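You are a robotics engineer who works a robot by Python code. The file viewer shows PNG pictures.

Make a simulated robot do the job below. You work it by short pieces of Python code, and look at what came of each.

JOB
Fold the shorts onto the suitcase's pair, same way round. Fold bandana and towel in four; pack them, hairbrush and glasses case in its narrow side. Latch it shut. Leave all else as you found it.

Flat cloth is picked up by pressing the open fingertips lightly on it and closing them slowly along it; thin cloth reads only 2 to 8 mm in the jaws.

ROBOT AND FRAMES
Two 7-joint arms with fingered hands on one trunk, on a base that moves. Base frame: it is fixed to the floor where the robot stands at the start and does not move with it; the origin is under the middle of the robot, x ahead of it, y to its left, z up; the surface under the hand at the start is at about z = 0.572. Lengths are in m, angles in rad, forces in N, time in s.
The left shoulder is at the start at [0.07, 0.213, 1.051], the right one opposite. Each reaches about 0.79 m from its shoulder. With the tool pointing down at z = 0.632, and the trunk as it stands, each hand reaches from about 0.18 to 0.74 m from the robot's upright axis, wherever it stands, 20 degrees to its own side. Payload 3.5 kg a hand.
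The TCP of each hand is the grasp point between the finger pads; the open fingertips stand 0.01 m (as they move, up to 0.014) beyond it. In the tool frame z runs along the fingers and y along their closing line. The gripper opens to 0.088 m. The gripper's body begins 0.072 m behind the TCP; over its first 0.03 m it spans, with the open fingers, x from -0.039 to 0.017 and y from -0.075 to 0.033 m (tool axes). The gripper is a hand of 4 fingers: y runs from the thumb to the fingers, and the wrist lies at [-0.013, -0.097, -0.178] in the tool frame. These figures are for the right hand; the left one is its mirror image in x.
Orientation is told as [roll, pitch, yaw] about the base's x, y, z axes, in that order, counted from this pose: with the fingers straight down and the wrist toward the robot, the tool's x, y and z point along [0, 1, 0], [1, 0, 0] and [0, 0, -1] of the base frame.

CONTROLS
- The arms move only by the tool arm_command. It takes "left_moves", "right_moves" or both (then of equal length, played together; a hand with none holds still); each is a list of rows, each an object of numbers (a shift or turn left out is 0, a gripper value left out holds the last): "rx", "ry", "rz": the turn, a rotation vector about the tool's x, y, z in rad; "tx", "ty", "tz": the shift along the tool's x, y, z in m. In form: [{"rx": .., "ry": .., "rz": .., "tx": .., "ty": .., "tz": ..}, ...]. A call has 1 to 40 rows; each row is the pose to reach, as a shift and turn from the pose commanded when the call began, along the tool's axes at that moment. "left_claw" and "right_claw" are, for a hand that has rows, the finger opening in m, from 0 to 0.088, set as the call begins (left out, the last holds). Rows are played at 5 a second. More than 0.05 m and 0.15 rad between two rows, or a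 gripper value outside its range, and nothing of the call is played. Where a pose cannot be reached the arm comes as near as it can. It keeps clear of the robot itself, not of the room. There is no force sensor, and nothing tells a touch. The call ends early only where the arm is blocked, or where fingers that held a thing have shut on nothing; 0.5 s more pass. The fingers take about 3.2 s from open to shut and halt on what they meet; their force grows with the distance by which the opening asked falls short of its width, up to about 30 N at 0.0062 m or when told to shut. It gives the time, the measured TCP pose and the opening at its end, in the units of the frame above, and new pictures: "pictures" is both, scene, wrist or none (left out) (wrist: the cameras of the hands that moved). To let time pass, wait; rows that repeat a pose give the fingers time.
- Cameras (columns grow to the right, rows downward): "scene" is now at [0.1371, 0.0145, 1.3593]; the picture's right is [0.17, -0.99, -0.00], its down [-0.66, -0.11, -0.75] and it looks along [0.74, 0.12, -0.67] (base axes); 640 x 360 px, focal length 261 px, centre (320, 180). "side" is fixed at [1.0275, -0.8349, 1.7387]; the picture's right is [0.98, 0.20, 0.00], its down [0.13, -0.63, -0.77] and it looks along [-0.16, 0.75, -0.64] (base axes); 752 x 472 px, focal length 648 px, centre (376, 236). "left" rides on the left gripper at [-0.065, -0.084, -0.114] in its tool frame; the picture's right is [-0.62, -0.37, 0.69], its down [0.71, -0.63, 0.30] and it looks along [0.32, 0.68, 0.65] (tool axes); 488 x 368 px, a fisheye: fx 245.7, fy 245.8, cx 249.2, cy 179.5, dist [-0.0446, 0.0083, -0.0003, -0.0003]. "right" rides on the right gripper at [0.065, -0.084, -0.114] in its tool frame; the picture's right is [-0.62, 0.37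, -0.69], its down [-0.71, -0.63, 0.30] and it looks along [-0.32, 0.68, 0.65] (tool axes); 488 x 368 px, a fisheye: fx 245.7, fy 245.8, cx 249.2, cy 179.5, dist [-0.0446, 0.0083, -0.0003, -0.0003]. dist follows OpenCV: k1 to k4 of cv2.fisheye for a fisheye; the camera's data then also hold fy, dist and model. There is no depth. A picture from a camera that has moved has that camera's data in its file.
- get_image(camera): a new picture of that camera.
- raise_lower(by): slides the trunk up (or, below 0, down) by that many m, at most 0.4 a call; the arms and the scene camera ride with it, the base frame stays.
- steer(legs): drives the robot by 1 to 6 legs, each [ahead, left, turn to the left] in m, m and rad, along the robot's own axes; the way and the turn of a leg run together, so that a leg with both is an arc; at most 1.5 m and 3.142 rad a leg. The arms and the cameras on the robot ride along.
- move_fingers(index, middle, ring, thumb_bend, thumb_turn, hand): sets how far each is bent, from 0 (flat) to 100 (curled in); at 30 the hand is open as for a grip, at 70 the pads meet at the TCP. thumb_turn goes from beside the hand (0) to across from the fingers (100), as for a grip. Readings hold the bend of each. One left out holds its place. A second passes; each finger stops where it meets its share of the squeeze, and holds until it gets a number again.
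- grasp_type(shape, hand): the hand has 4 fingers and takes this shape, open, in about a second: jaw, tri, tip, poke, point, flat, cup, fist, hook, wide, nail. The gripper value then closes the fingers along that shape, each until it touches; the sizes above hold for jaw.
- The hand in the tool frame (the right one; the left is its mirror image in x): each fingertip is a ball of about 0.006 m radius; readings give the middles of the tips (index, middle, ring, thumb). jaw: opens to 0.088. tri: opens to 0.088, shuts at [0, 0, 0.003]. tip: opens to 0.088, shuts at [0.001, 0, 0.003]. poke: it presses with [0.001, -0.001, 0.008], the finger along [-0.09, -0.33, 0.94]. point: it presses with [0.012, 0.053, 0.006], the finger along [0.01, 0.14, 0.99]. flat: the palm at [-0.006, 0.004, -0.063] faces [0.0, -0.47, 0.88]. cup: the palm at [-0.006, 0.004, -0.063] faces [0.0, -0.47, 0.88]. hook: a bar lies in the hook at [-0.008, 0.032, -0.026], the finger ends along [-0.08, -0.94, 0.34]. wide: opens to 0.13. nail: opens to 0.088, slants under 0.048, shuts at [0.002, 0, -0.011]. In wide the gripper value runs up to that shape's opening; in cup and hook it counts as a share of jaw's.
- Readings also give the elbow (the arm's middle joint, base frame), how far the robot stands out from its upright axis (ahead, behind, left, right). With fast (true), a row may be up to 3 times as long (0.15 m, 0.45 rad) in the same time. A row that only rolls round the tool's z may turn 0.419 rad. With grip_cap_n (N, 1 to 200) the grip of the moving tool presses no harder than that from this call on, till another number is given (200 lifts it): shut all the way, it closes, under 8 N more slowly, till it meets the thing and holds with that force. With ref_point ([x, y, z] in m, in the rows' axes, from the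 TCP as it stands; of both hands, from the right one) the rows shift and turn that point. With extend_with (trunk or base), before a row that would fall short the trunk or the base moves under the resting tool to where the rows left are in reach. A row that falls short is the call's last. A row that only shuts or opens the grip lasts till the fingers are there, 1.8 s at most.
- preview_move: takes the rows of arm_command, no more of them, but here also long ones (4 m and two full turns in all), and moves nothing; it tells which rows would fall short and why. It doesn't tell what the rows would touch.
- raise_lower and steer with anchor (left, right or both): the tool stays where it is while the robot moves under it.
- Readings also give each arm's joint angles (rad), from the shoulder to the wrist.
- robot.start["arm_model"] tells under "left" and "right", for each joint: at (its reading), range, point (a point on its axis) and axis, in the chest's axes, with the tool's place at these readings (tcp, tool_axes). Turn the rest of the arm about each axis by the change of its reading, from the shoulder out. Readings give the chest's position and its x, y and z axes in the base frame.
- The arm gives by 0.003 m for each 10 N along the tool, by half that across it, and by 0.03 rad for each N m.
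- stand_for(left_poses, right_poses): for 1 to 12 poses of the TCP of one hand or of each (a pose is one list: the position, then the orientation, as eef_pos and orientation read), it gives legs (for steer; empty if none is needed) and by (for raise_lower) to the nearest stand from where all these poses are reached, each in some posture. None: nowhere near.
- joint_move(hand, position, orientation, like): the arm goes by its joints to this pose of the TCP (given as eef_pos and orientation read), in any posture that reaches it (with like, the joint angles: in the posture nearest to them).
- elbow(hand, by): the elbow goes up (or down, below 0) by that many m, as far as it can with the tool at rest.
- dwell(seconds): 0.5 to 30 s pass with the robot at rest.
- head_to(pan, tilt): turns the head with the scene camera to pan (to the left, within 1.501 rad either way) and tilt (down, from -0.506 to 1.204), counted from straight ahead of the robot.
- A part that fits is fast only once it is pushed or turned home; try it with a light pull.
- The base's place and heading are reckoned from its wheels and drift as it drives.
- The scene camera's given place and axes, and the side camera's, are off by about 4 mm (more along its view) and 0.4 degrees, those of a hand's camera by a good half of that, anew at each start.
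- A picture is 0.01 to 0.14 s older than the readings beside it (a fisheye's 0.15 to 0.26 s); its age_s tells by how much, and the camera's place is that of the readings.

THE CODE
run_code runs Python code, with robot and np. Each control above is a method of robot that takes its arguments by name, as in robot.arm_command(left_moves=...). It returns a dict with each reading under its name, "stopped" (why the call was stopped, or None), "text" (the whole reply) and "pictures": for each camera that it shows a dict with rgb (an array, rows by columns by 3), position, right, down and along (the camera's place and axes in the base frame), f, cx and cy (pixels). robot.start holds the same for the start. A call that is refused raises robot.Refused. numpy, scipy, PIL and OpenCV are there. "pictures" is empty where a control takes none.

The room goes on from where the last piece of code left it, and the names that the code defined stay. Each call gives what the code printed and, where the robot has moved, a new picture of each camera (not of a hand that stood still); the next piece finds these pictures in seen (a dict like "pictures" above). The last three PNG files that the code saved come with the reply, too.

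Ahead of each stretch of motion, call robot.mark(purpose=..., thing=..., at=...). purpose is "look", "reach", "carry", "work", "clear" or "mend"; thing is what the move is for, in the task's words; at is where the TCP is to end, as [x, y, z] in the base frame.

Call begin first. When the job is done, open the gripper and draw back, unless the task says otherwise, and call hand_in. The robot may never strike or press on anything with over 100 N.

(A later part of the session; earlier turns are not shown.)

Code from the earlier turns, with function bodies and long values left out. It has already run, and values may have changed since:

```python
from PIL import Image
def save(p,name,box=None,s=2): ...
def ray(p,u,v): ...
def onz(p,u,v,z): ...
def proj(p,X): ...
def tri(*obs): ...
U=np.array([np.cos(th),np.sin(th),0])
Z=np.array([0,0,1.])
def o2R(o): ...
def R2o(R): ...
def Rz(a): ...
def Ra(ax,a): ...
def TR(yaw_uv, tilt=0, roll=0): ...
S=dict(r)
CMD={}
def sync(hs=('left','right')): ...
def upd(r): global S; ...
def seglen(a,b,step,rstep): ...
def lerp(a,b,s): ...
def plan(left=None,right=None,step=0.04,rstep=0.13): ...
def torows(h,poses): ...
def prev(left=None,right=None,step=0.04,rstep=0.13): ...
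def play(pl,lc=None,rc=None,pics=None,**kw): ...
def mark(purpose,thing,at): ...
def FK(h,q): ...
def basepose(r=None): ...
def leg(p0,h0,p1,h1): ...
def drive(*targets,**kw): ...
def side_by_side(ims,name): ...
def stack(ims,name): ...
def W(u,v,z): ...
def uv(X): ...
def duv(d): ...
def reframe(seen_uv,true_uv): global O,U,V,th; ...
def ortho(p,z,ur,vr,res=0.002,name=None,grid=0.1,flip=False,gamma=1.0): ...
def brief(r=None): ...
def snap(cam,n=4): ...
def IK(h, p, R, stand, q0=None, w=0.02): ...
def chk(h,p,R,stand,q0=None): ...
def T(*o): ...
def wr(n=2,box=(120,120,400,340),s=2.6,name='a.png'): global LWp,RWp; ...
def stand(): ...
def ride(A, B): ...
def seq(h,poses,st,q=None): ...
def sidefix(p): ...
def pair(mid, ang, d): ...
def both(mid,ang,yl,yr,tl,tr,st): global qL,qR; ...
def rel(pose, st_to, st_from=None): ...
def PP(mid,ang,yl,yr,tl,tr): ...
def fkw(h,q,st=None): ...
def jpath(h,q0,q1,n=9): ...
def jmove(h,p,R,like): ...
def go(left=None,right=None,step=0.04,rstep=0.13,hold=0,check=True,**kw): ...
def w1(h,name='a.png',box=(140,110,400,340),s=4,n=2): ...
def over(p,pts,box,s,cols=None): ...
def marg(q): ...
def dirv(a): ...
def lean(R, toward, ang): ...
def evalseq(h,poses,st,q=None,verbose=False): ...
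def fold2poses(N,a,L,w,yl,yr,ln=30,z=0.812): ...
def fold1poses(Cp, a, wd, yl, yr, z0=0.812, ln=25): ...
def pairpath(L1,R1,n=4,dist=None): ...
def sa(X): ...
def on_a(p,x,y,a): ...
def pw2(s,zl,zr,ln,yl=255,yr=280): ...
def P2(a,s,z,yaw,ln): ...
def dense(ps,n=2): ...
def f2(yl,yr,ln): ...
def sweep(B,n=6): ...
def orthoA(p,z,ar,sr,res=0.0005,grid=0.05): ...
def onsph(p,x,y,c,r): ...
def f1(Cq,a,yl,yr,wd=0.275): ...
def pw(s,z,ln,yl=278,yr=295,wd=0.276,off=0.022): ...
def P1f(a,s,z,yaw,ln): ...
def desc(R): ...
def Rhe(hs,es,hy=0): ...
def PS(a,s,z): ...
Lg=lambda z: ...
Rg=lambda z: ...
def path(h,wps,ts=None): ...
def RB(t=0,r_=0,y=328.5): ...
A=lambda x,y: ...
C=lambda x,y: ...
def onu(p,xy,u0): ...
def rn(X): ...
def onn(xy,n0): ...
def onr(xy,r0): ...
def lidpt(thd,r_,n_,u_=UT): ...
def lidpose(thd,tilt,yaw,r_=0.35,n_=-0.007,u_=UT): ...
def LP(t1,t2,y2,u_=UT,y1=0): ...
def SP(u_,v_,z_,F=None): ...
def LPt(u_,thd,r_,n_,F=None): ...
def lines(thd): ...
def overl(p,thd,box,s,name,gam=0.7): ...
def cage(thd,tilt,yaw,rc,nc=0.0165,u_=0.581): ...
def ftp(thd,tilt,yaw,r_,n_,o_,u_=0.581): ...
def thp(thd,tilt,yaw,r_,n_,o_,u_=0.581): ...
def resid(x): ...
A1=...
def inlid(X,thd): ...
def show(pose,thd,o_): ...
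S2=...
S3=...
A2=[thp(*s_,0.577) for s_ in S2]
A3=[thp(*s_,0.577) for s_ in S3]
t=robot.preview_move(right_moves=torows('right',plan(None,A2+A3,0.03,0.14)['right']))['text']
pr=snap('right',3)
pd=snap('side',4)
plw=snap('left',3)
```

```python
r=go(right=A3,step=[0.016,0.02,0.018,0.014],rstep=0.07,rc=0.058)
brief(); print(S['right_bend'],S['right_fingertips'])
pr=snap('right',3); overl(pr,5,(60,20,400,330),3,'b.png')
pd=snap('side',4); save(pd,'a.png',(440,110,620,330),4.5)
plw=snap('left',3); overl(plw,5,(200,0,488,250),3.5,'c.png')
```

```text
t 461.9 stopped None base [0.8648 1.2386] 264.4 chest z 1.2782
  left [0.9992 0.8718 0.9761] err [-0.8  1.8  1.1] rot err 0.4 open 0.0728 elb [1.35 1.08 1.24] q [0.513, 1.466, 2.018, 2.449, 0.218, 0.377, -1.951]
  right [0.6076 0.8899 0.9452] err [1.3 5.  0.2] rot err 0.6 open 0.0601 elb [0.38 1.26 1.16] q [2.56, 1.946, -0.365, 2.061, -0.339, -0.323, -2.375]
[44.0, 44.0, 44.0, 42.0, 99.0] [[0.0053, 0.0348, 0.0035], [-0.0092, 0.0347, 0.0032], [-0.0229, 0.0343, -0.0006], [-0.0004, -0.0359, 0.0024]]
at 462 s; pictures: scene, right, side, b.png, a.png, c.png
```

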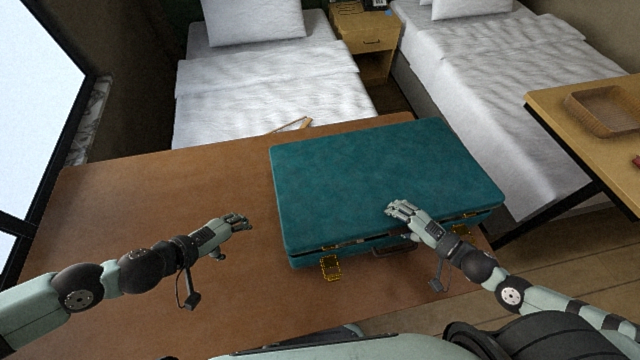

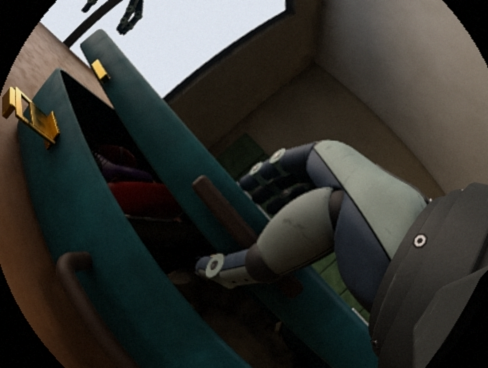

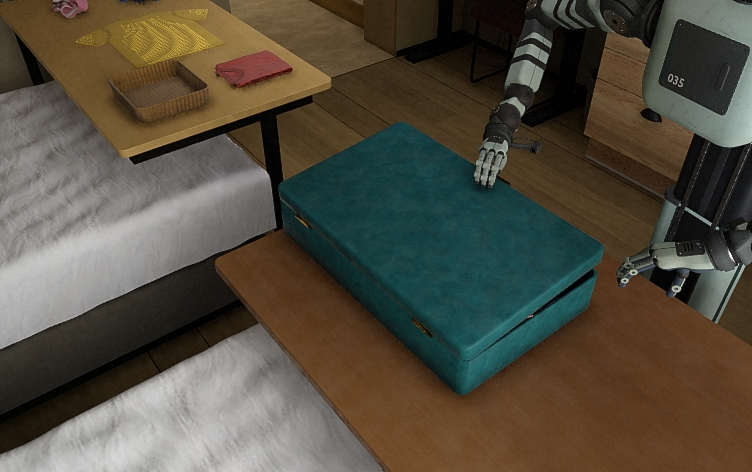

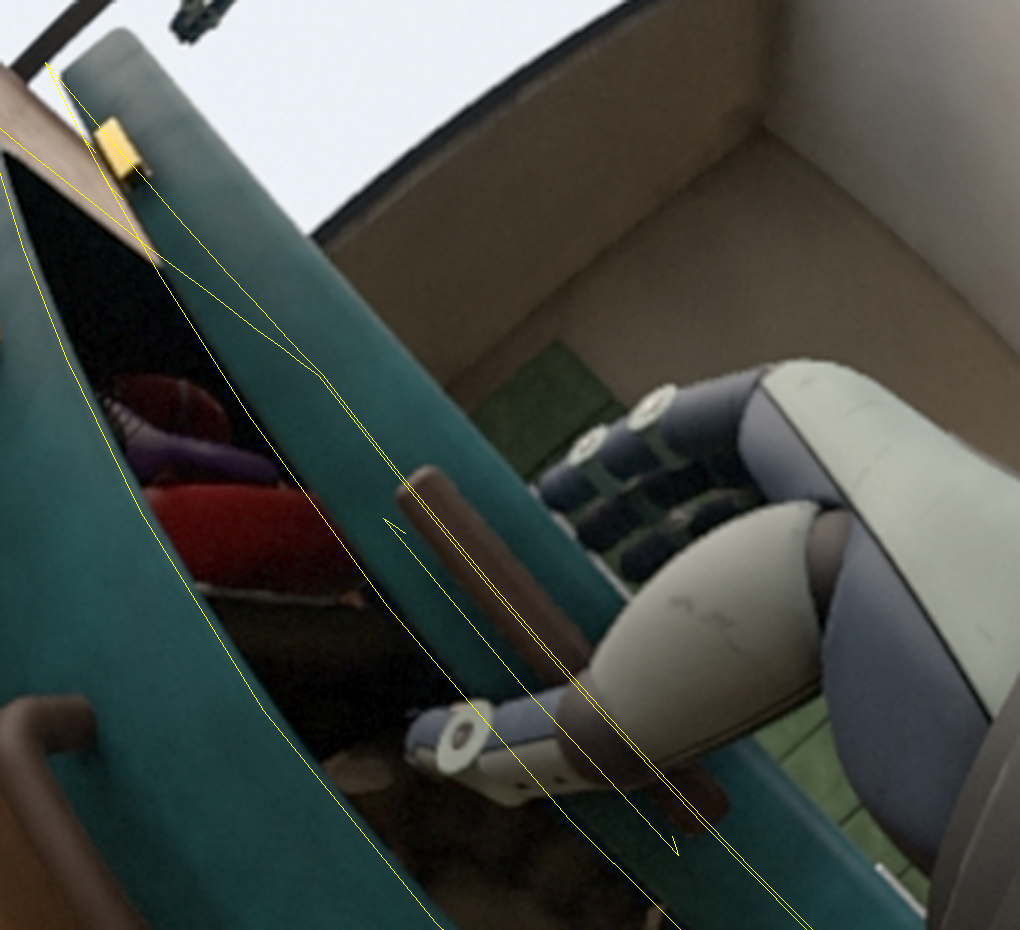

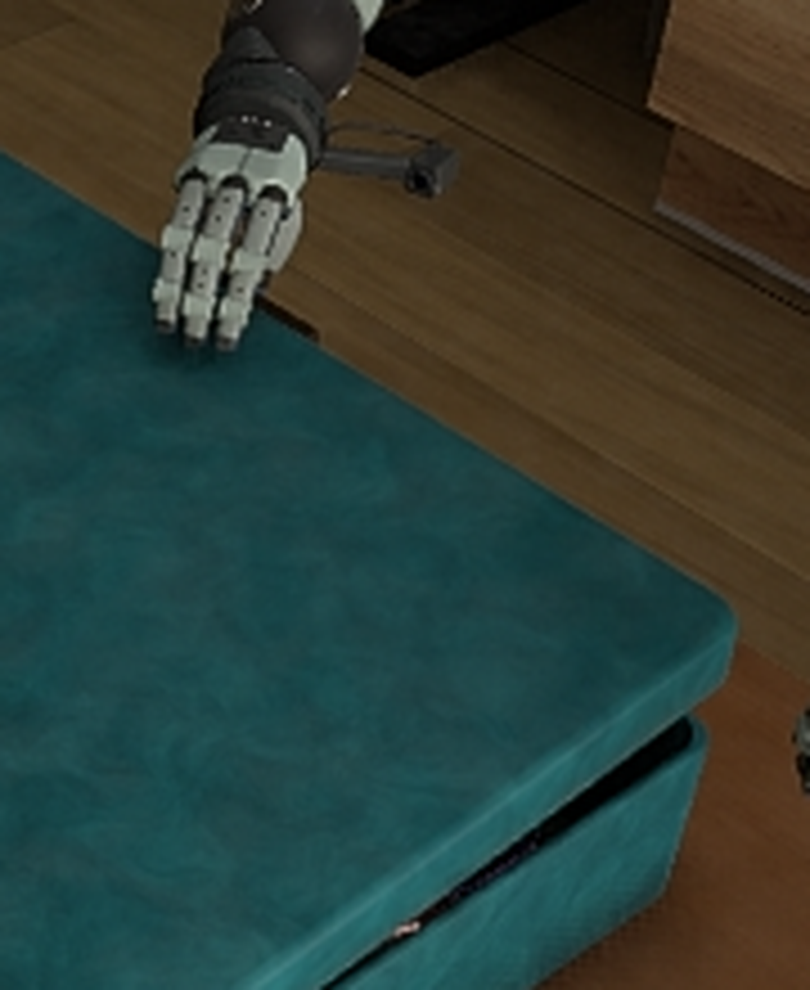

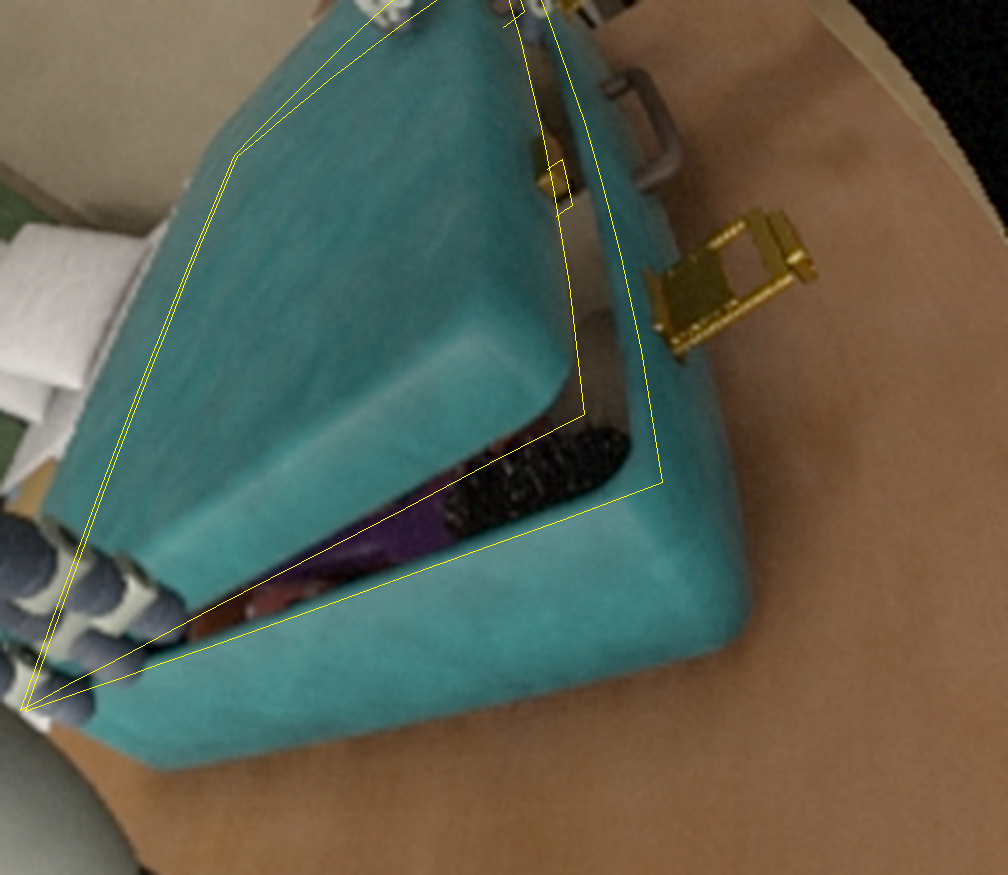

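```python
S4=[(3.3,46,304,0.360,-0.008,0.058),(2.5,45,304,0.370,-0.008,0.058),(0,44,304,0.375,0.001,0.058),(0,43,304,0.376,-0.010,0.058)]
for s_ in S4: show(thp(*s_,0.577),s_[0],s_[-1])
A4=[thp(*s_,0.577) for s_ in S4]
r=go(right=A4,step=[0.006,0.004,0.005,0.005])
brief(); print(S['right_bend'],S['right_fingertips'])
pr=snap('right',3); overl(pr,0,(0,0,400,330),2.6,'b.png')
pd=snap('side',4); save(pd,'a.png',(440,110,620,330),4.5)
plw=snap('left',3); save((255*(plw['rgb']/255.)**0.7).astype('u1'),'c.png',(200,0,488,250),3.5)
```

```text
3.3 [0.606 0.891 0.935] [array([0.607, 0.324, 0.045]), array([0.583, 0.311, 0.048]), array([ 0.577,  0.36 , -0.008])]
2.5 [0.606 0.901 0.93 ] [array([0.608, 0.333, 0.044]), array([0.583, 0.32 , 0.046]), array([ 0.577,  0.37 , -0.008])]
0 [0.606 0.906 0.922] [array([0.608, 0.335, 0.05 ]), array([0.584, 0.322, 0.052]), array([0.577, 0.375, 0.001])]
0 [0.606 0.906 0.911] [array([0.609, 0.335, 0.038]), array([0.584, 0.322, 0.04 ]), array([ 0.577,  0.376, -0.01 ])]
t 465.0 stopped None base [0.8648 1.2386] 264.4 chest z 1.2781
  left [0.9993 0.8703 0.9754] err [-0.7  0.3  0.4] rot err 0.3 open 0.0728 elb [1.35 1.08 1.24] q [0.513, 1.466, 2.018, 2.449, 0.216, 0.377, -1.953]
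  right [0.6081 0.9063 0.9119] err [1.6 0.  1. ] rot err 0.4 open 0.0577 elb [0.39 1.27 1.16] q [2.56, 1.979, -0.415, 2.012, -0.316, -0.339, -2.431]
[44.0, 44.0, 44.0, 44.0, 99.0] [[0.0053, 0.0348, 0.0035], [-0.0092, 0.0347, 0.0032], [-0.0229, 0.0343, -0.0006], [0.0005, -0.0361, 0.0022]]
at 465 s; pictures: scene, right, side, b.png, a.png, c.png
```

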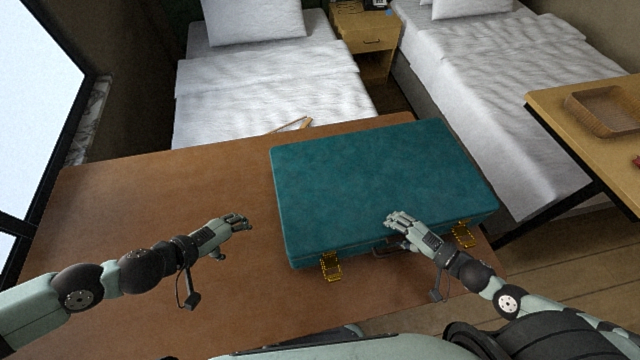

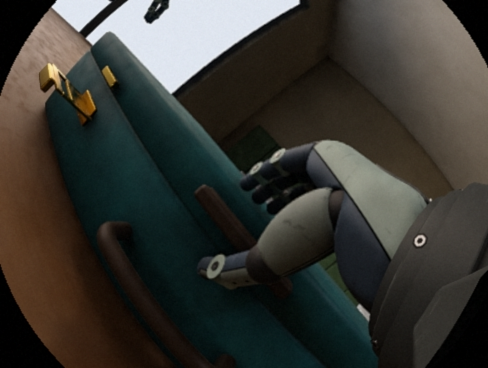

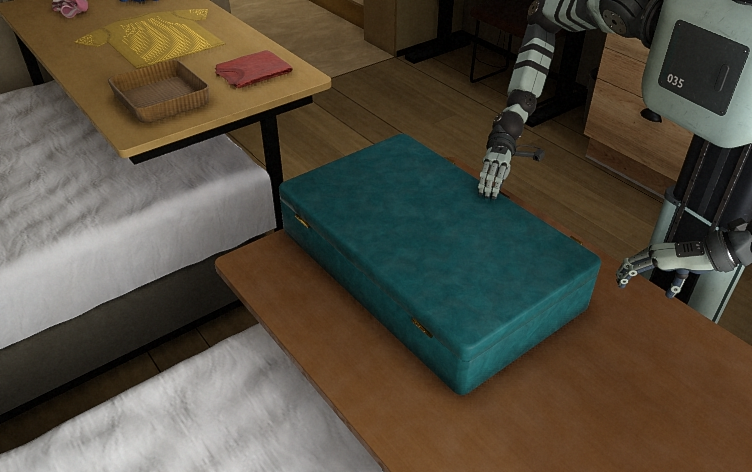

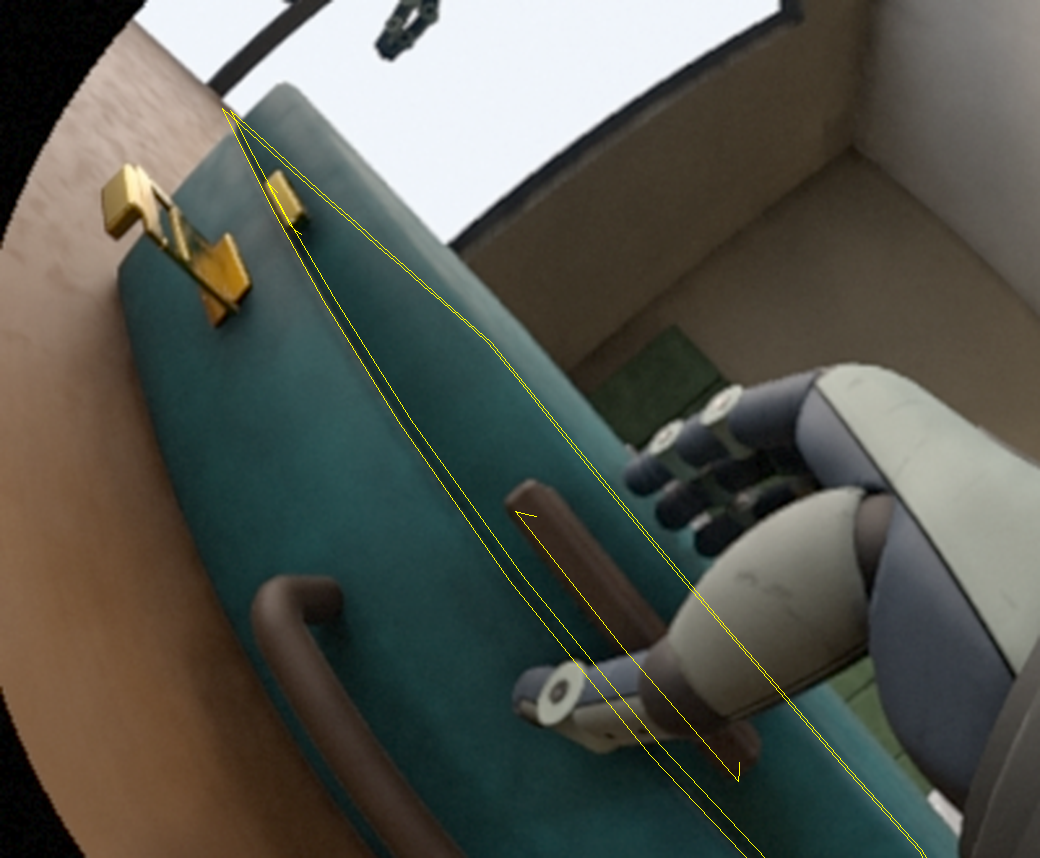

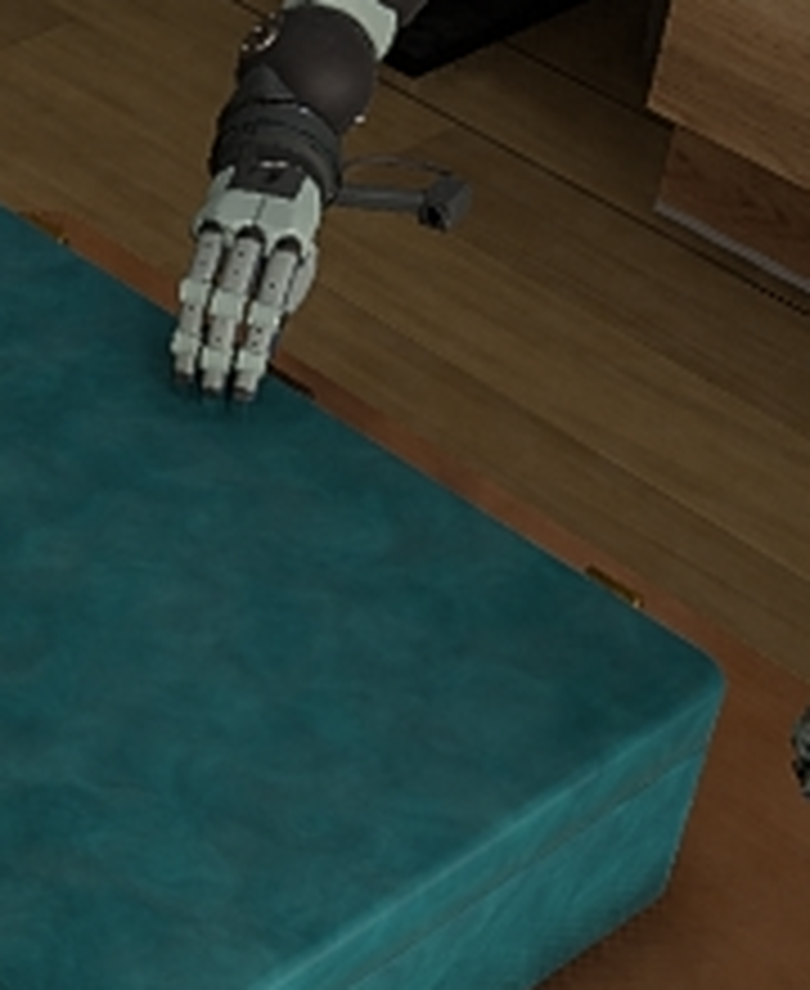

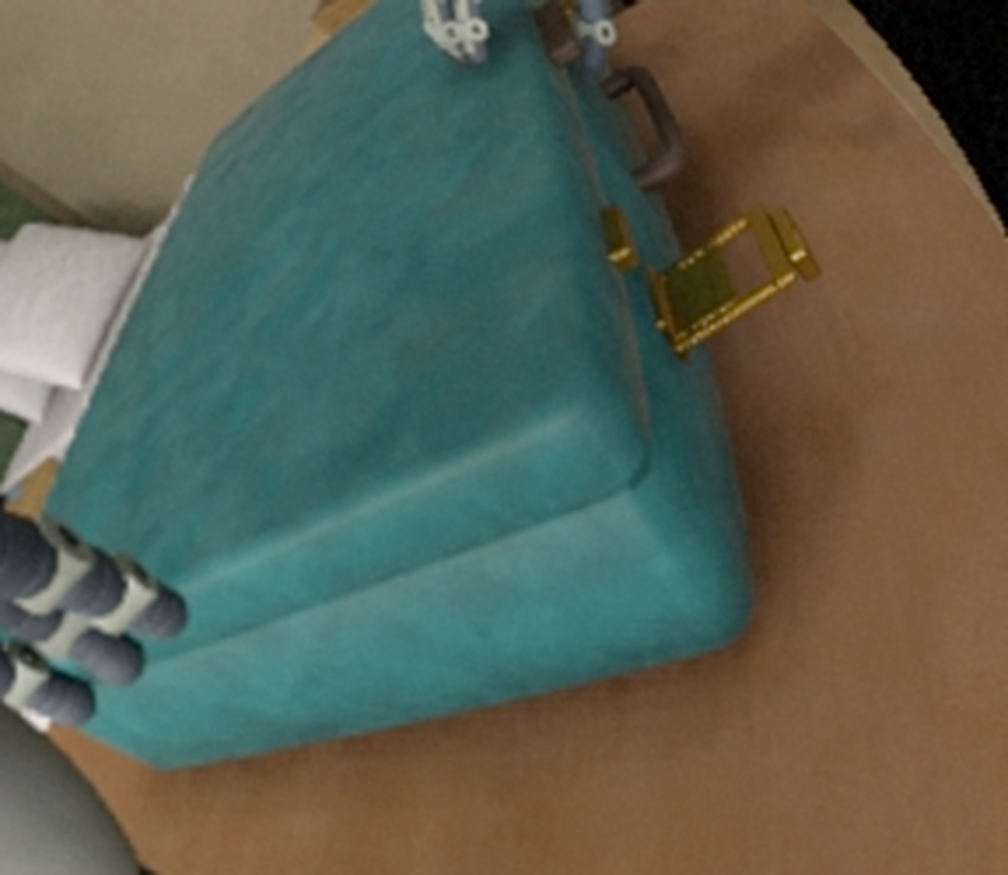

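```python
pr=snap('right',8); plw=snap('left',8); ps=snap('scene',8)
G=lambda p,g=0.7:(255*(p['rgb']/255.)**g).astype('u1')
save(G(pr),'a.png',(30,50,130,135),10); save(G(plw),'b.png',(360,45,450,115),11)
ims=[Image.fromarray(G(ps)).crop(b).resize((600,600),Image.LANCZOS) for b in ((311,244,351,284),(443,213,483,253))]
side_by_side(ims,'c.png')
```

```text
at 465 s; pictures: a.png, b.png, c.png
```

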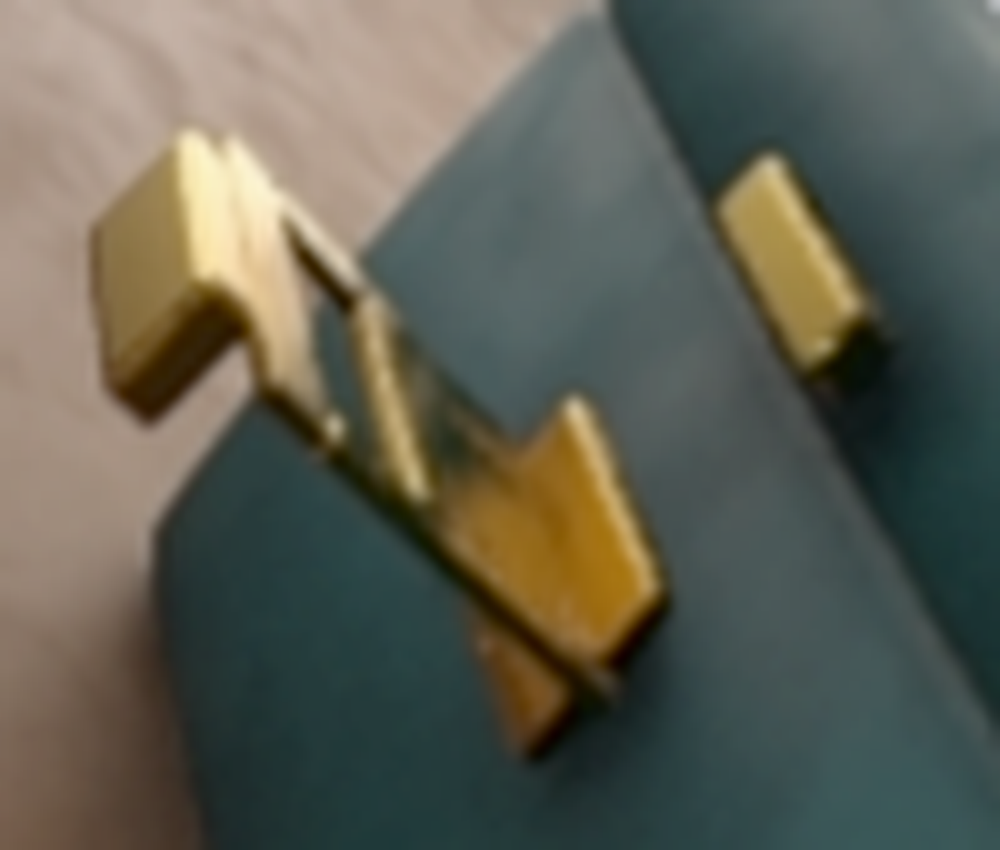

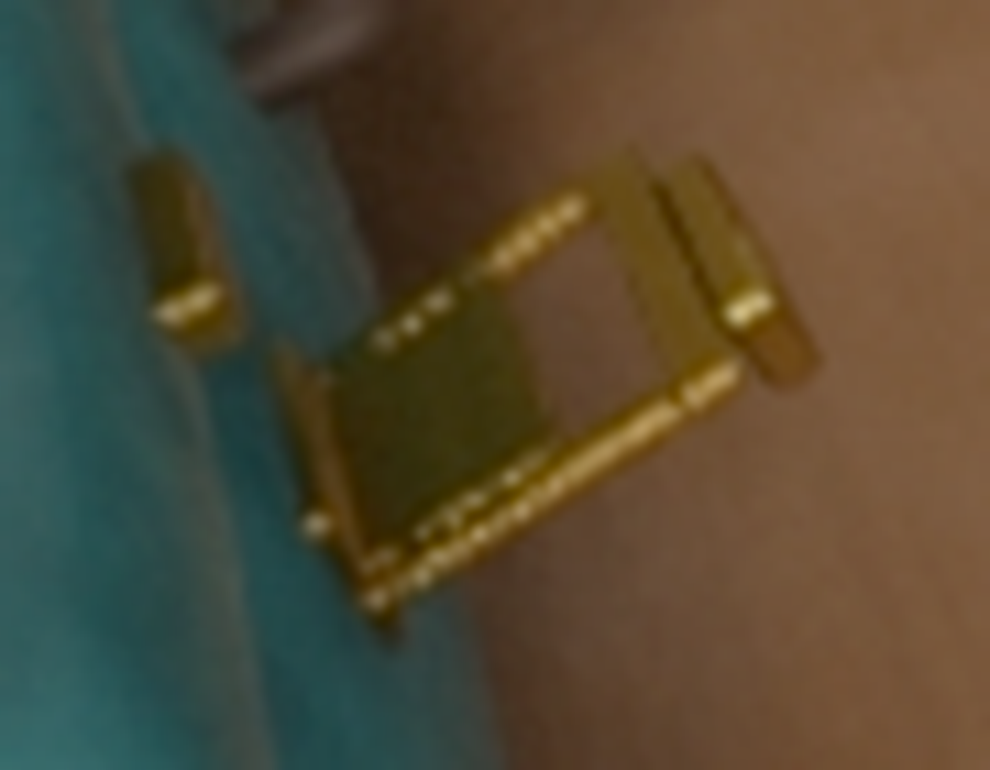

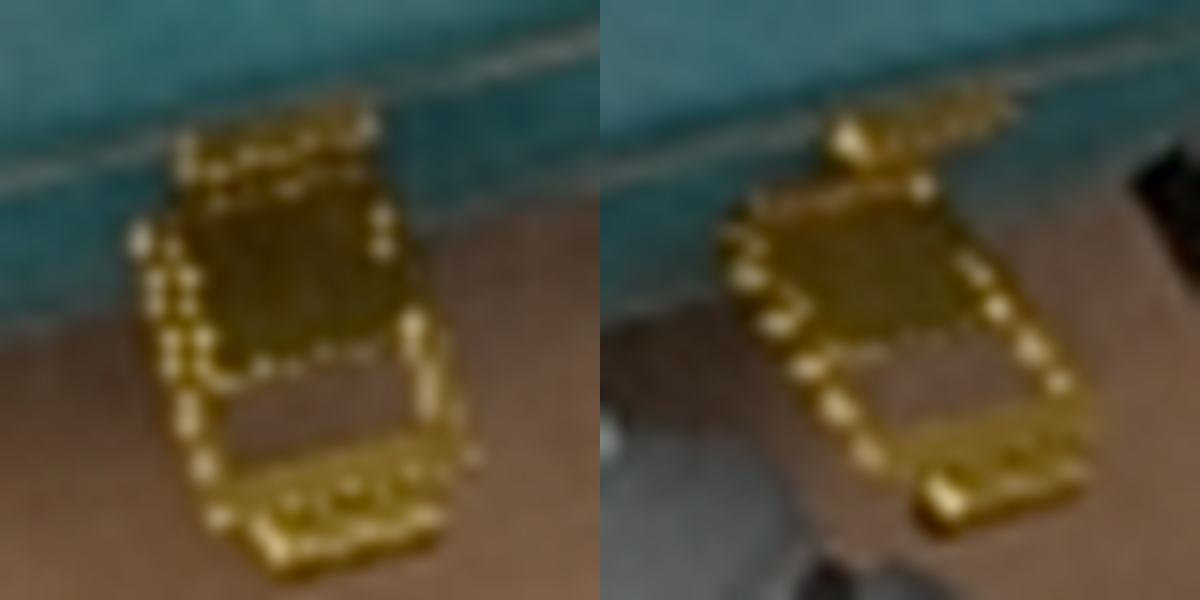

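```python
Rp=lambda x,y:(pr,30+x/10-0.5,50+y/10-0.5); Lq=lambda x,y:(plw,360+x/11-0.5,45+y/11-0.5)
def insuit(X): 
    o=SP(0,0,0); return np.array([(X-o)@(SP(1,0,0)-o),(X-o)@(SP(0,1,0)-o),X[2]-o[2]])
for n,o in dict(bar_m=(Rp(262,385),Lq(632,145)),bar_p=(Rp(232,138),Lq(745,372)),lip_m=(Rp(208,283),Lq(700,155)),lip_p=(Rp(186,133),Lq(772,300)),lipb_p=(Rp(92,235),Lq(822,360)),piv_m=(Rp(612,695),Lq(315,375)),catch_p=(Rp(770,152),Lq(220,292)),catch_m=(Rp(866,312),Lq(178,148))).items():
    X,e=tri(*o); print(n,uv(X).round(4),insuit(X).round(4),np.round(e,4))
Sq=lambda x,y:(ps,311+x/15-0.5,244+y/15-0.5)
for n,o in dict(bar_m=(Rp(262,385),Sq(478,462)),bar_p=(Rp(232,138),Sq(212,525)),piv_m=(Rp(612,695),Sq(395,165)),piv_p=(Lq(370,602),Sq(135,228))).items():
    X,e=tri(*o); print(n,uv(X).round(4),insuit(X).round(4),np.round(e,4))
S2q=lambda x,y:(443+(x-600)/15-0.5,213+y/15-0.5)
print('other latch',[insuit(onz(ps,*S2q(*q),0.86)).round(4) for q in [(725,228),(950,170),(880,478),(1105,415)]])
print('this latch',[insuit(onz(*Sq(*q),0.86)).round(4) for q in [(135,228),(395,165),(212,525),(478,462)]])
```

```text
bar_m [0.7598 0.9734 0.87  ] [0.7449 0.9759 0.8695] [0.0011 0.0011]
bar_p [0.8057 0.9741 0.8703] [0.7908 0.9753 0.8698] [0.0025 0.0025]
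lip_m [0.7685 0.9807 0.8713] [0.7538 0.9829 0.8708] [0.0017 0.0017]
lip_p [0.7976 0.9811 0.871 ] [0.7829 0.9825 0.8705] [0.0019 0.0019]
lipb_p [0.7957 0.9834 0.8594] [0.7811 0.9849 0.8589] [0.002 0.002]
piv_m [0.7623 0.9192 0.8608] [0.7459 0.9216 0.8603] [0.0015 0.0015]
catch_p [0.7996 0.925  0.9023] [0.7834 0.9264 0.9018] [0.0012 0.0012]
catch_m [0.7682 0.9235 0.9021] [0.752  0.9257 0.9016] [0.0014 0.0014]
bar_m [0.7575 0.9742 0.8712] [0.7427 0.9768 0.8707] [0.0007 0.0007]
bar_p [0.8039 0.9742 0.8714] [0.7891 0.9755 0.8709] [0.0019 0.0019]
piv_m [0.7589 0.9203 0.863 ] [0.7426 0.9228 0.8625] [0.0001 0.0001]
piv_p [0.8068 0.9212 0.8602] [0.7905 0.9224 0.8597] [0. 0.]
other latch [array([0.4032, 0.9209, 0.8595]), array([0.3551, 0.9199, 0.8595]), array([0.3993, 0.9722, 0.8595]), array([0.3524, 0.9707, 0.8595])]
this latch [array([0.7905, 0.9224, 0.8595]), array([0.7421, 0.9219, 0.8595]), array([0.789 , 0.975 , 0.8595]), array([0.7415, 0.9752, 0.8595])]
at 465 s; pictures: none, as the robot has not moved
```

```python
def LT(uc_,e,L_,P_): a=np.radians(e); return SP(uc_,0.922+L_*np.cos(a)+P_*np.sin(a),0.860+L_*np.sin(a)-P_*np.cos(a))
TH88=np.array([0,-0.05,0.001])
def lpose(uc_,e,L_,P_,yaw,tilt,roll=0): R=TR(yaw,tilt,roll); return (LT(uc_,e,L_,P_)-R@TH88,R)
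def latchpath(uc_,yaw,t0,t1):
    pre=[lpose(uc_,10,0.085,0.026,yaw,t0),lpose(uc_,10,0.058,0.025,yaw,t0)]
    sw=[lpose(uc_,e,0.057,0.0185,yaw,t0+(t1-t0)*(e-10)/80) for e in (20,35,50,65,80)]
    return pre,sw
for yaw,t0 in [(215,55),(225,55),(200,55),(215,45)]:
    pre,sw=latchpath(0.767,yaw,t0,t0-8)
    app=[(W(0.93,0.93,0.955),TR((220+yaw)/2,30)),(pre[0][0]+duv([0.04,0.01,0.02]) if False else pre[0][0]+U*0.05+Z*0.015,TR(yaw,t0-5))]
    print(yaw,t0,np.round(evalseq('left',app+pre+sw,stand(),q=np.array(S['left_joint angles']))[:2],3))
    t=robot.preview_move(left_moves=torows('left',plan(app+pre+sw,None,0.04,0.14)['left']))['text']; print(t.split('\n')[0][:300])
evalseq('left',app+pre+sw,stand(),q=np.array(S['left_joint angles']),verbose=True);
print(S['stands out'])
```

```text
215 55 [0.02 0.  ]
every row is in reach
225 55 [0.02 0.  ]
every row is in reach
200 55 [0.081 0.   ]
every row is in reach
215 45 [0.02 0.  ]
every row is in reach
left [0.93  0.93  0.955] err 0.000 0.00 [ 0.11  1.26  1.86  2.47 -0.4   0.31 -2.61] [1.34 1.1  1.16]
left [0.802 0.988 0.901] err 0.000 0.00 [ 0.12  0.72  1.51  2.15 -0.71  0.17 -2.98] [1.24 1.1  1.04]
left [0.752 0.988 0.886] err 0.000 0.00 [ 0.1   0.53  1.52  1.95 -0.73  0.08 -2.97] [1.19 1.1  1.01]
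left [0.753 0.962 0.882] err 0.000 0.00 [ 0.16  0.54  1.55  1.92 -0.68  0.09 -2.9 ] [1.19 1.09 1.01]
left [0.753 0.96  0.898] err 0.000 0.00 [ 0.17  0.55  1.56  1.99 -0.68  0.16 -2.92] [1.19 1.09 1.02]
left [0.752 0.957 0.913] err 0.000 0.00 [ 0.19  0.56  1.57  2.06 -0.66  0.25 -2.94] [1.2  1.08 1.02]
left [0.752 0.95  0.926] err 0.000 0.00 [ 0.22  0.56  1.58  2.11 -0.64  0.34 -2.95] [1.2  1.07 1.02]
left [0.751 0.939 0.937] err 0.000 0.00 [ 0.25  0.57  1.6   2.15 -0.61  0.42 -2.93] [1.2  1.06 1.02]
left [0.751 0.926 0.945] err 0.000 0.00 [ 0.3   0.57  1.63  2.17 -0.57  0.49 -2.88] [1.2  1.05 1.03]
[0.41, 0.26, 0.57, 0.56]
at 465 s; pictures: scene, side
```

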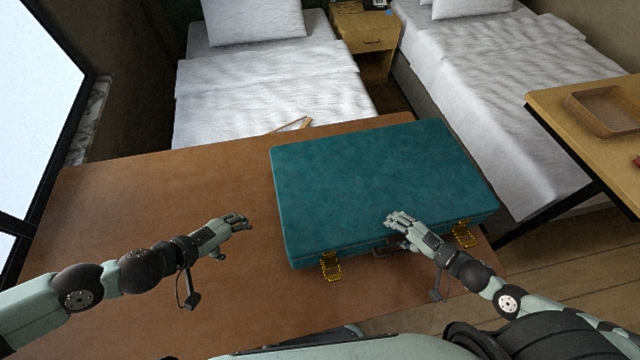

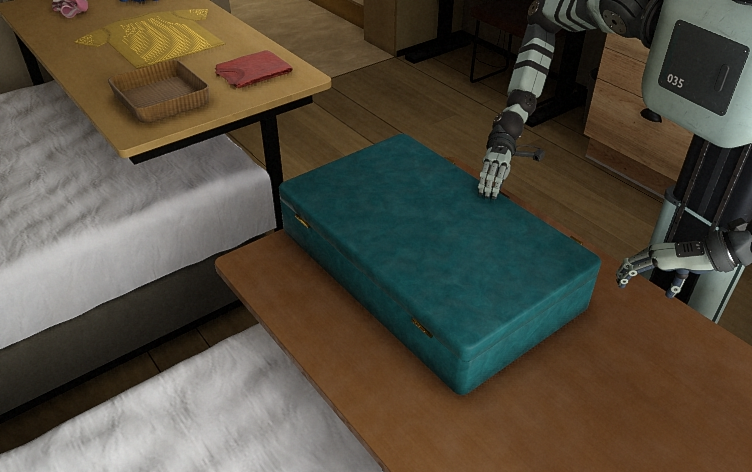

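```python
yawL=233
pre,sw=latchpath(0.767,yawL,62,52)
app=[(W(0.94,0.94,0.95),TR(226,35)),(pre[0][0]+U*0.06+Z*0.012,TR(yawL,57))]
t=robot.preview_move(left_moves=torows('left',plan(app+pre+sw+[lpose(0.767,95,0.057,0.0185,yawL,52)],None,0.04,0.14)['left']))['text']; print(t.split('\n')[0][:300])
if 'fall short' not in t:
    mark('reach','suitcase latch',pre[1][0])
    r=go(left=app+pre,right=[thp(0,43,304,0.376,-0.0145,0.058,0.577)],step=[0.035,0.03,0.022,0.012],rstep=0.12,lc=0.088)
    brief(); print(S['left_fingertips'],S['right_fingertips'])
    pr=snap('right',4); plw=snap('left',4)
    save(G(pr),'a.png',(0,20,180,170),6); save(G(plw),'b.png',(120,100,440,368),3.5)
```

```text
every row is in reach
t 469.1 stopped None base [0.8648 1.2386] 264.4 chest z 1.2775
  left [0.7678 0.964  0.8906] err [-0.2  0.5  0. ] rot err 0.2 open 0.0815 elb [1.14 1.14 0.99] q [0.009, 0.335, 1.485, 1.614, -1.173, -0.297, -2.875]
  right [0.6083 0.9063 0.9106] err [ 1.8 -0.   4.2] rot err 0.5 open 0.0577 elb [0.39 1.27 1.15] q [2.571, 1.991, -0.422, 2.0, -0.314, -0.353, -2.438]
[[-0.0053, 0.0475, 0.0032], [0.0093, 0.0507, 0.0027], [0.0241, 0.0504, 0.0008], [0.0001, -0.0506, 0.0014]] [[0.0051, 0.0345, 0.0036], [-0.0092, 0.0347, 0.0032], [-0.0229, 0.0343, -0.0006], [0.0005, -0.0361, 0.0022]]
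at 471 s; pictures: scene, left, side, a.png, b.png
```

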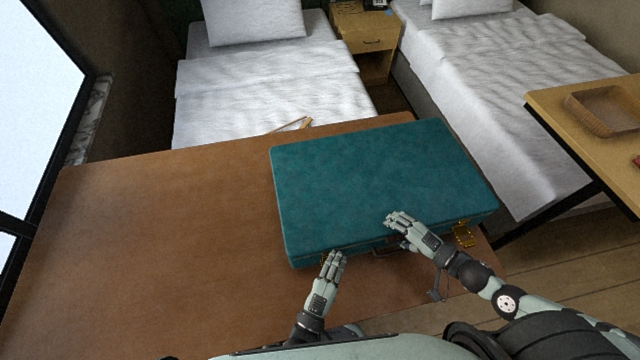

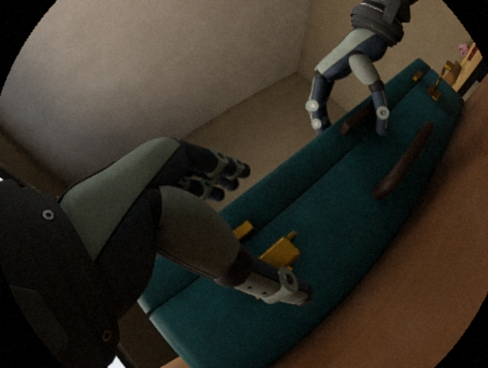

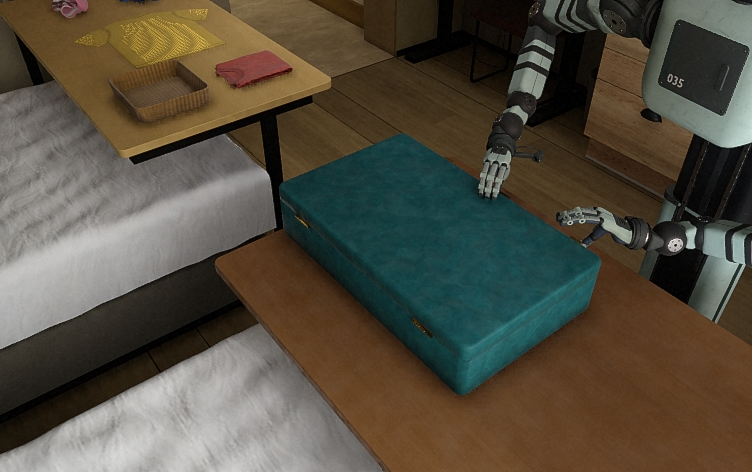

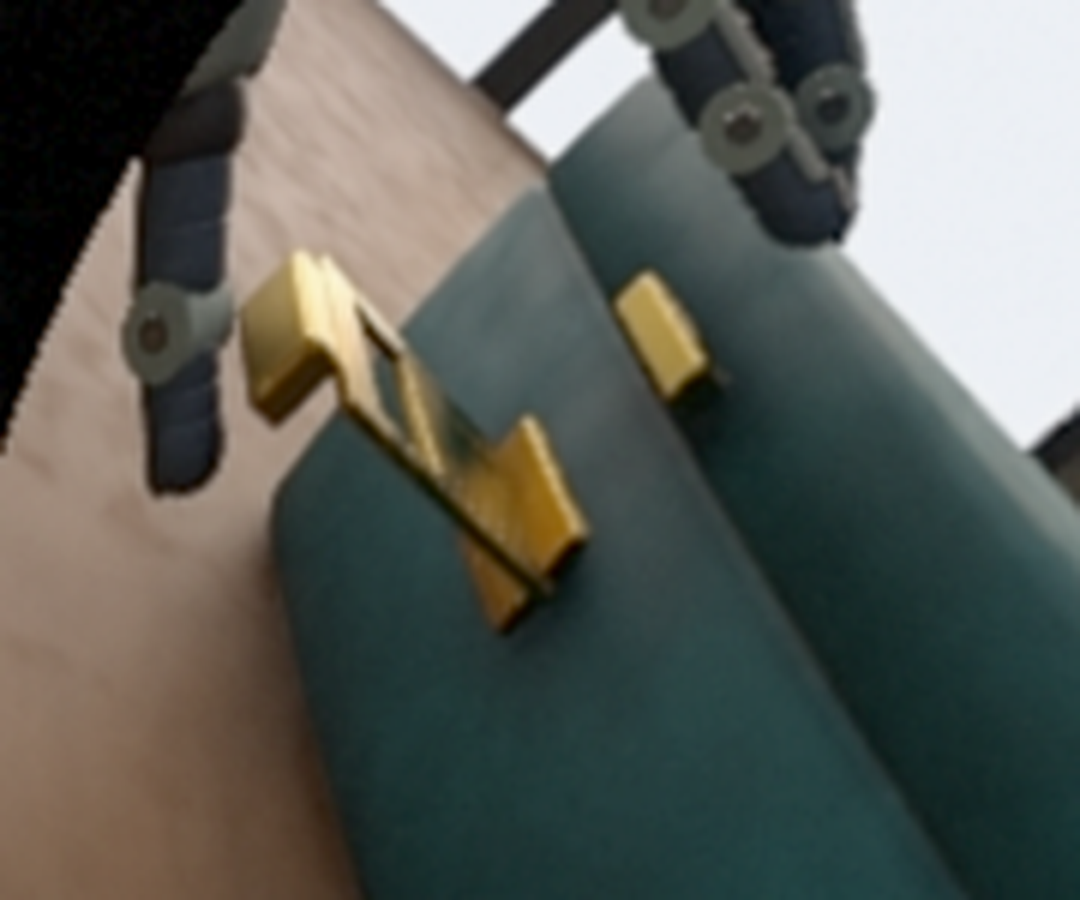

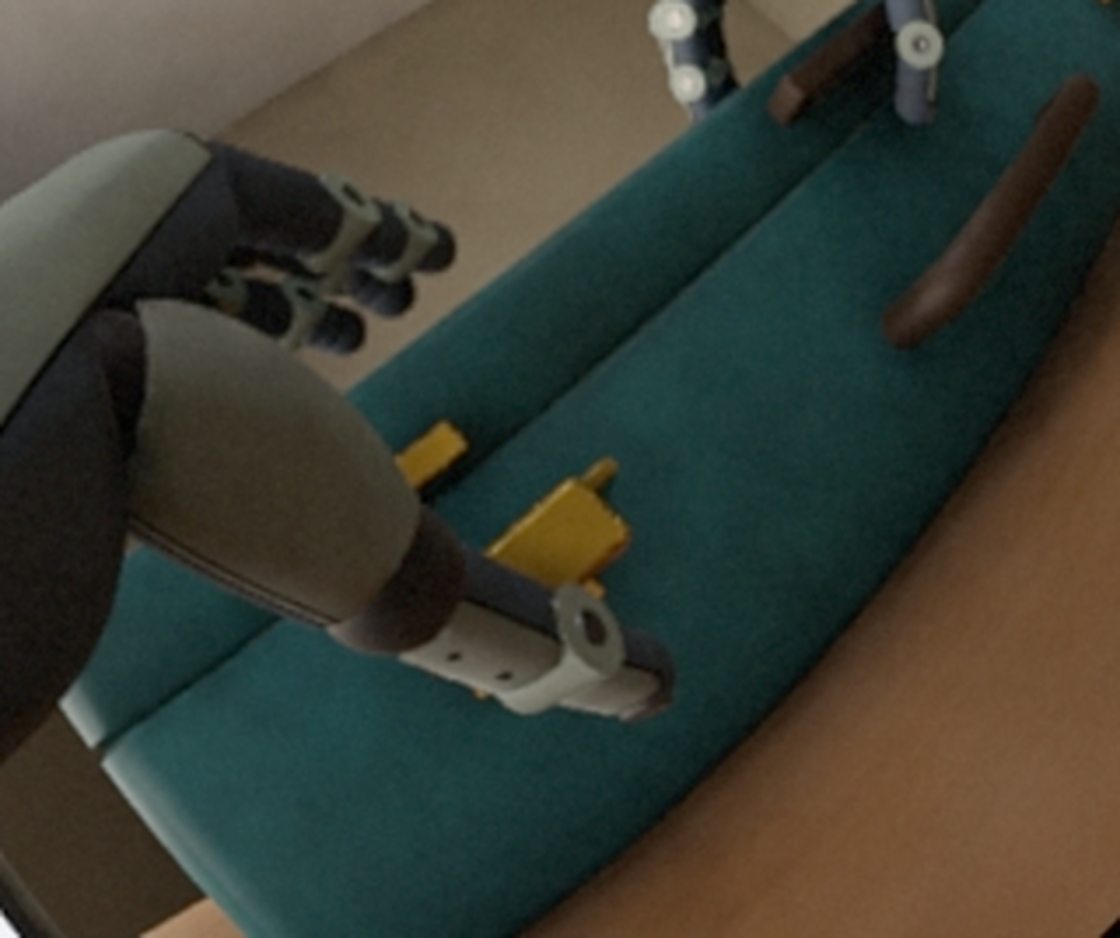

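```python
tipn=CMD['left'][0]+CMD['left'][1]@TH88; print('nominal',insuit(tipn).round(4))
X,e=tri((pr,186/6-0.5,20+458/6-0.5),(plw,120+645/3.5-0.5,100+680/3.5-0.5)); print('thumb',insuit(X).round(4),e)
X,e=tri((pr,252/6-0.5,20+398/6-0.5),(plw,120+628/3.5-0.5,100+532/3.5-0.5)); print('lip bottom -u',insuit(X).round(4),e)
X,e=tri((pr,312/6-0.5,20+340/6-0.5),(plw,120+575/3.5-0.5,100+480/3.5-0.5)); print('lip top -u',insuit(X).round(4),e)
X,e=tri((pr,706/6-0.5,20+358/6-0.5),(plw,120+445/3.5-0.5,100+423/3.5-0.5)); print('catch top -u',insuit(X).round(4),e)
print(np.array(proj(pr,np.array([tipn]))).ravel(),np.array(proj(plw,np.array([tipn]))).ravel())
```

```text
nominal [0.767  0.9835 0.8455]
thumb [0.7668 0.9811 0.8416] [0.0005 0.0005]
lip bottom -u [0.7529 0.9837 0.8609] [0.0003 0.0003]
lip top -u [0.7528 0.9816 0.8725] [0.0008 0.0008]
catch top -u [0.7512 0.9259 0.9039] [0.0005 0.0005]
[30.6241 91.69  ] [299.2167 288.8875]
at 471 s; pictures: none, as the robot has not moved
```

```python
off=Z*0.004
sw=[(p+off,R) for p,R in sw]
mark('work','suitcase latch',lpose(0.767,92,0.057,0.0185,yawL,52)[0]+off)
r=go(left=sw,step=0.008)
brief(); print(S['left_fingertips'])
pr=snap('right',4); plw=snap('left',4)
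save(G(pr),'a.png',(0,0,180,150),6); save(G(plw),'b.png',(120,100,440,368),3.5)
```

```text
Traceback (most recent call last):
  File "code225", line 4, in <module>
    r=go(left=sw,step=0.008)
  File "code69", line 7, in go
    if 'fall short' in t: raise RuntimeError(t.split('\nleft fingertips')[0].split('\nright fingertips')[0])
                          ^^^^^^^^^^^^^^^^^^^^^^^^^^^^^^^^^^^^^^^^^^^^^^^^^^^^^^^^^^^^^^^^^^^^^^^^^^^^^^^^^^
RuntimeError: left hand would fall short: row 12 (row 12: joint 5, 7 at its end (1 is at the shoulder); short by 0.006 m and 0.017 rad; another posture of the arm reaches the last pose; with extend_with the robot looks for a place from which the rows are in reach)
at 471 s; pictures: scene, side
```

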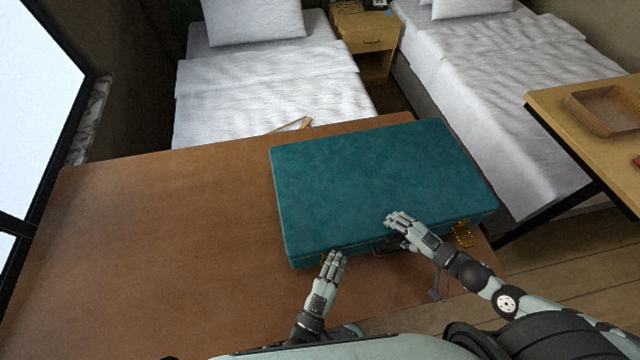

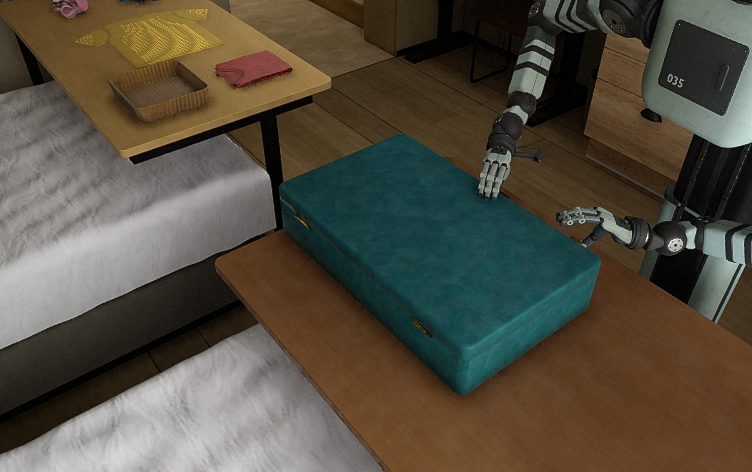

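```python
def swing(yaw1,t1,r1,es=(20,35,50,65,80,92,97)):
    out=[]
    for e in es:
        f=min(1,(e-10)/70); p,R=lpose(0.767,e,0.057,0.0185,yawL+(yaw1-yawL)*f,62+(t1-62)*f,r1*f); out.append((p+off,R))
    return out
for yaw1,t1,r1 in [(233,62,0),(233,52,15),(233,52,-15),(245,52,0),(220,52,0),(245,62,0),(233,42,0),(245,55,-12),(245,55,12)]:
    P=swing(yaw1,t1,r1)
    t=robot.preview_move(left_moves=torows('left',plan(P,None,0.008,0.14)['left']))['text']
    q=np.array(S['left_joint angles'])
    for p,R in P: q=IK('left',p,R,stand(),q)[0]
    print(yaw1,t1,r1,q.round(2),t.split('\n')[0][:100])
```

```text
233 62 0 [ 0.38  0.38  1.19  1.92 -1.38  0.04 -2.96] every row is in reach
233 52 15 [ 0.38  0.29  1.22  1.81 -1.45  0.16 -2.98] left hand would fall short: row 6, 7, 8, 9, 10, 11, 12, 13, 14, 15 (row 6: joint 5, 7 at its end (1 
233 52 -15 [ 0.31  0.59  1.51  2.08 -0.84  0.15 -2.73] every row is in reach
245 52 0 [ 0.32  0.3   1.28  1.89 -1.45  0.19 -2.98] left hand would fall short: row 7, 8, 9, 10, 11, 12, 13, 14, 15, 16 (row 7: joint 5, 7 at its end (1
220 52 0 [ 0.42  0.56  1.37  2.09 -0.93  0.21 -2.88] every row is in reach
245 62 0 [ 0.21  0.27  1.34  1.79 -1.45 -0.06 -2.98] left hand would fall short: row 8, 9, 10, 11, 12, 13, 14, 15 (row 8: joint 5, 7 at its end (1 is at 
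233 42 0 [ 0.64  0.33  1.06  2.08 -1.45  0.58 -2.98] left hand would fall short: row 7, 8, 9, 10, 11, 12, 13, 14, 15 (row 7: joint 5, 7 at its end (1 is 
245 55 -12 [ 0.24  0.41  1.4   2.01 -1.22  0.12 -2.95] every row is in reach
245 55 12 [ 0.1   0.16  1.47  1.64 -1.45 -0.09 -2.98] left hand would fall short: row 5, 6, 7, 8, 9, 10, 11, 12, 13, 14, 15, 16 (row 5: joint 5, 7 at its
at 475 s; pictures: scene, side
```

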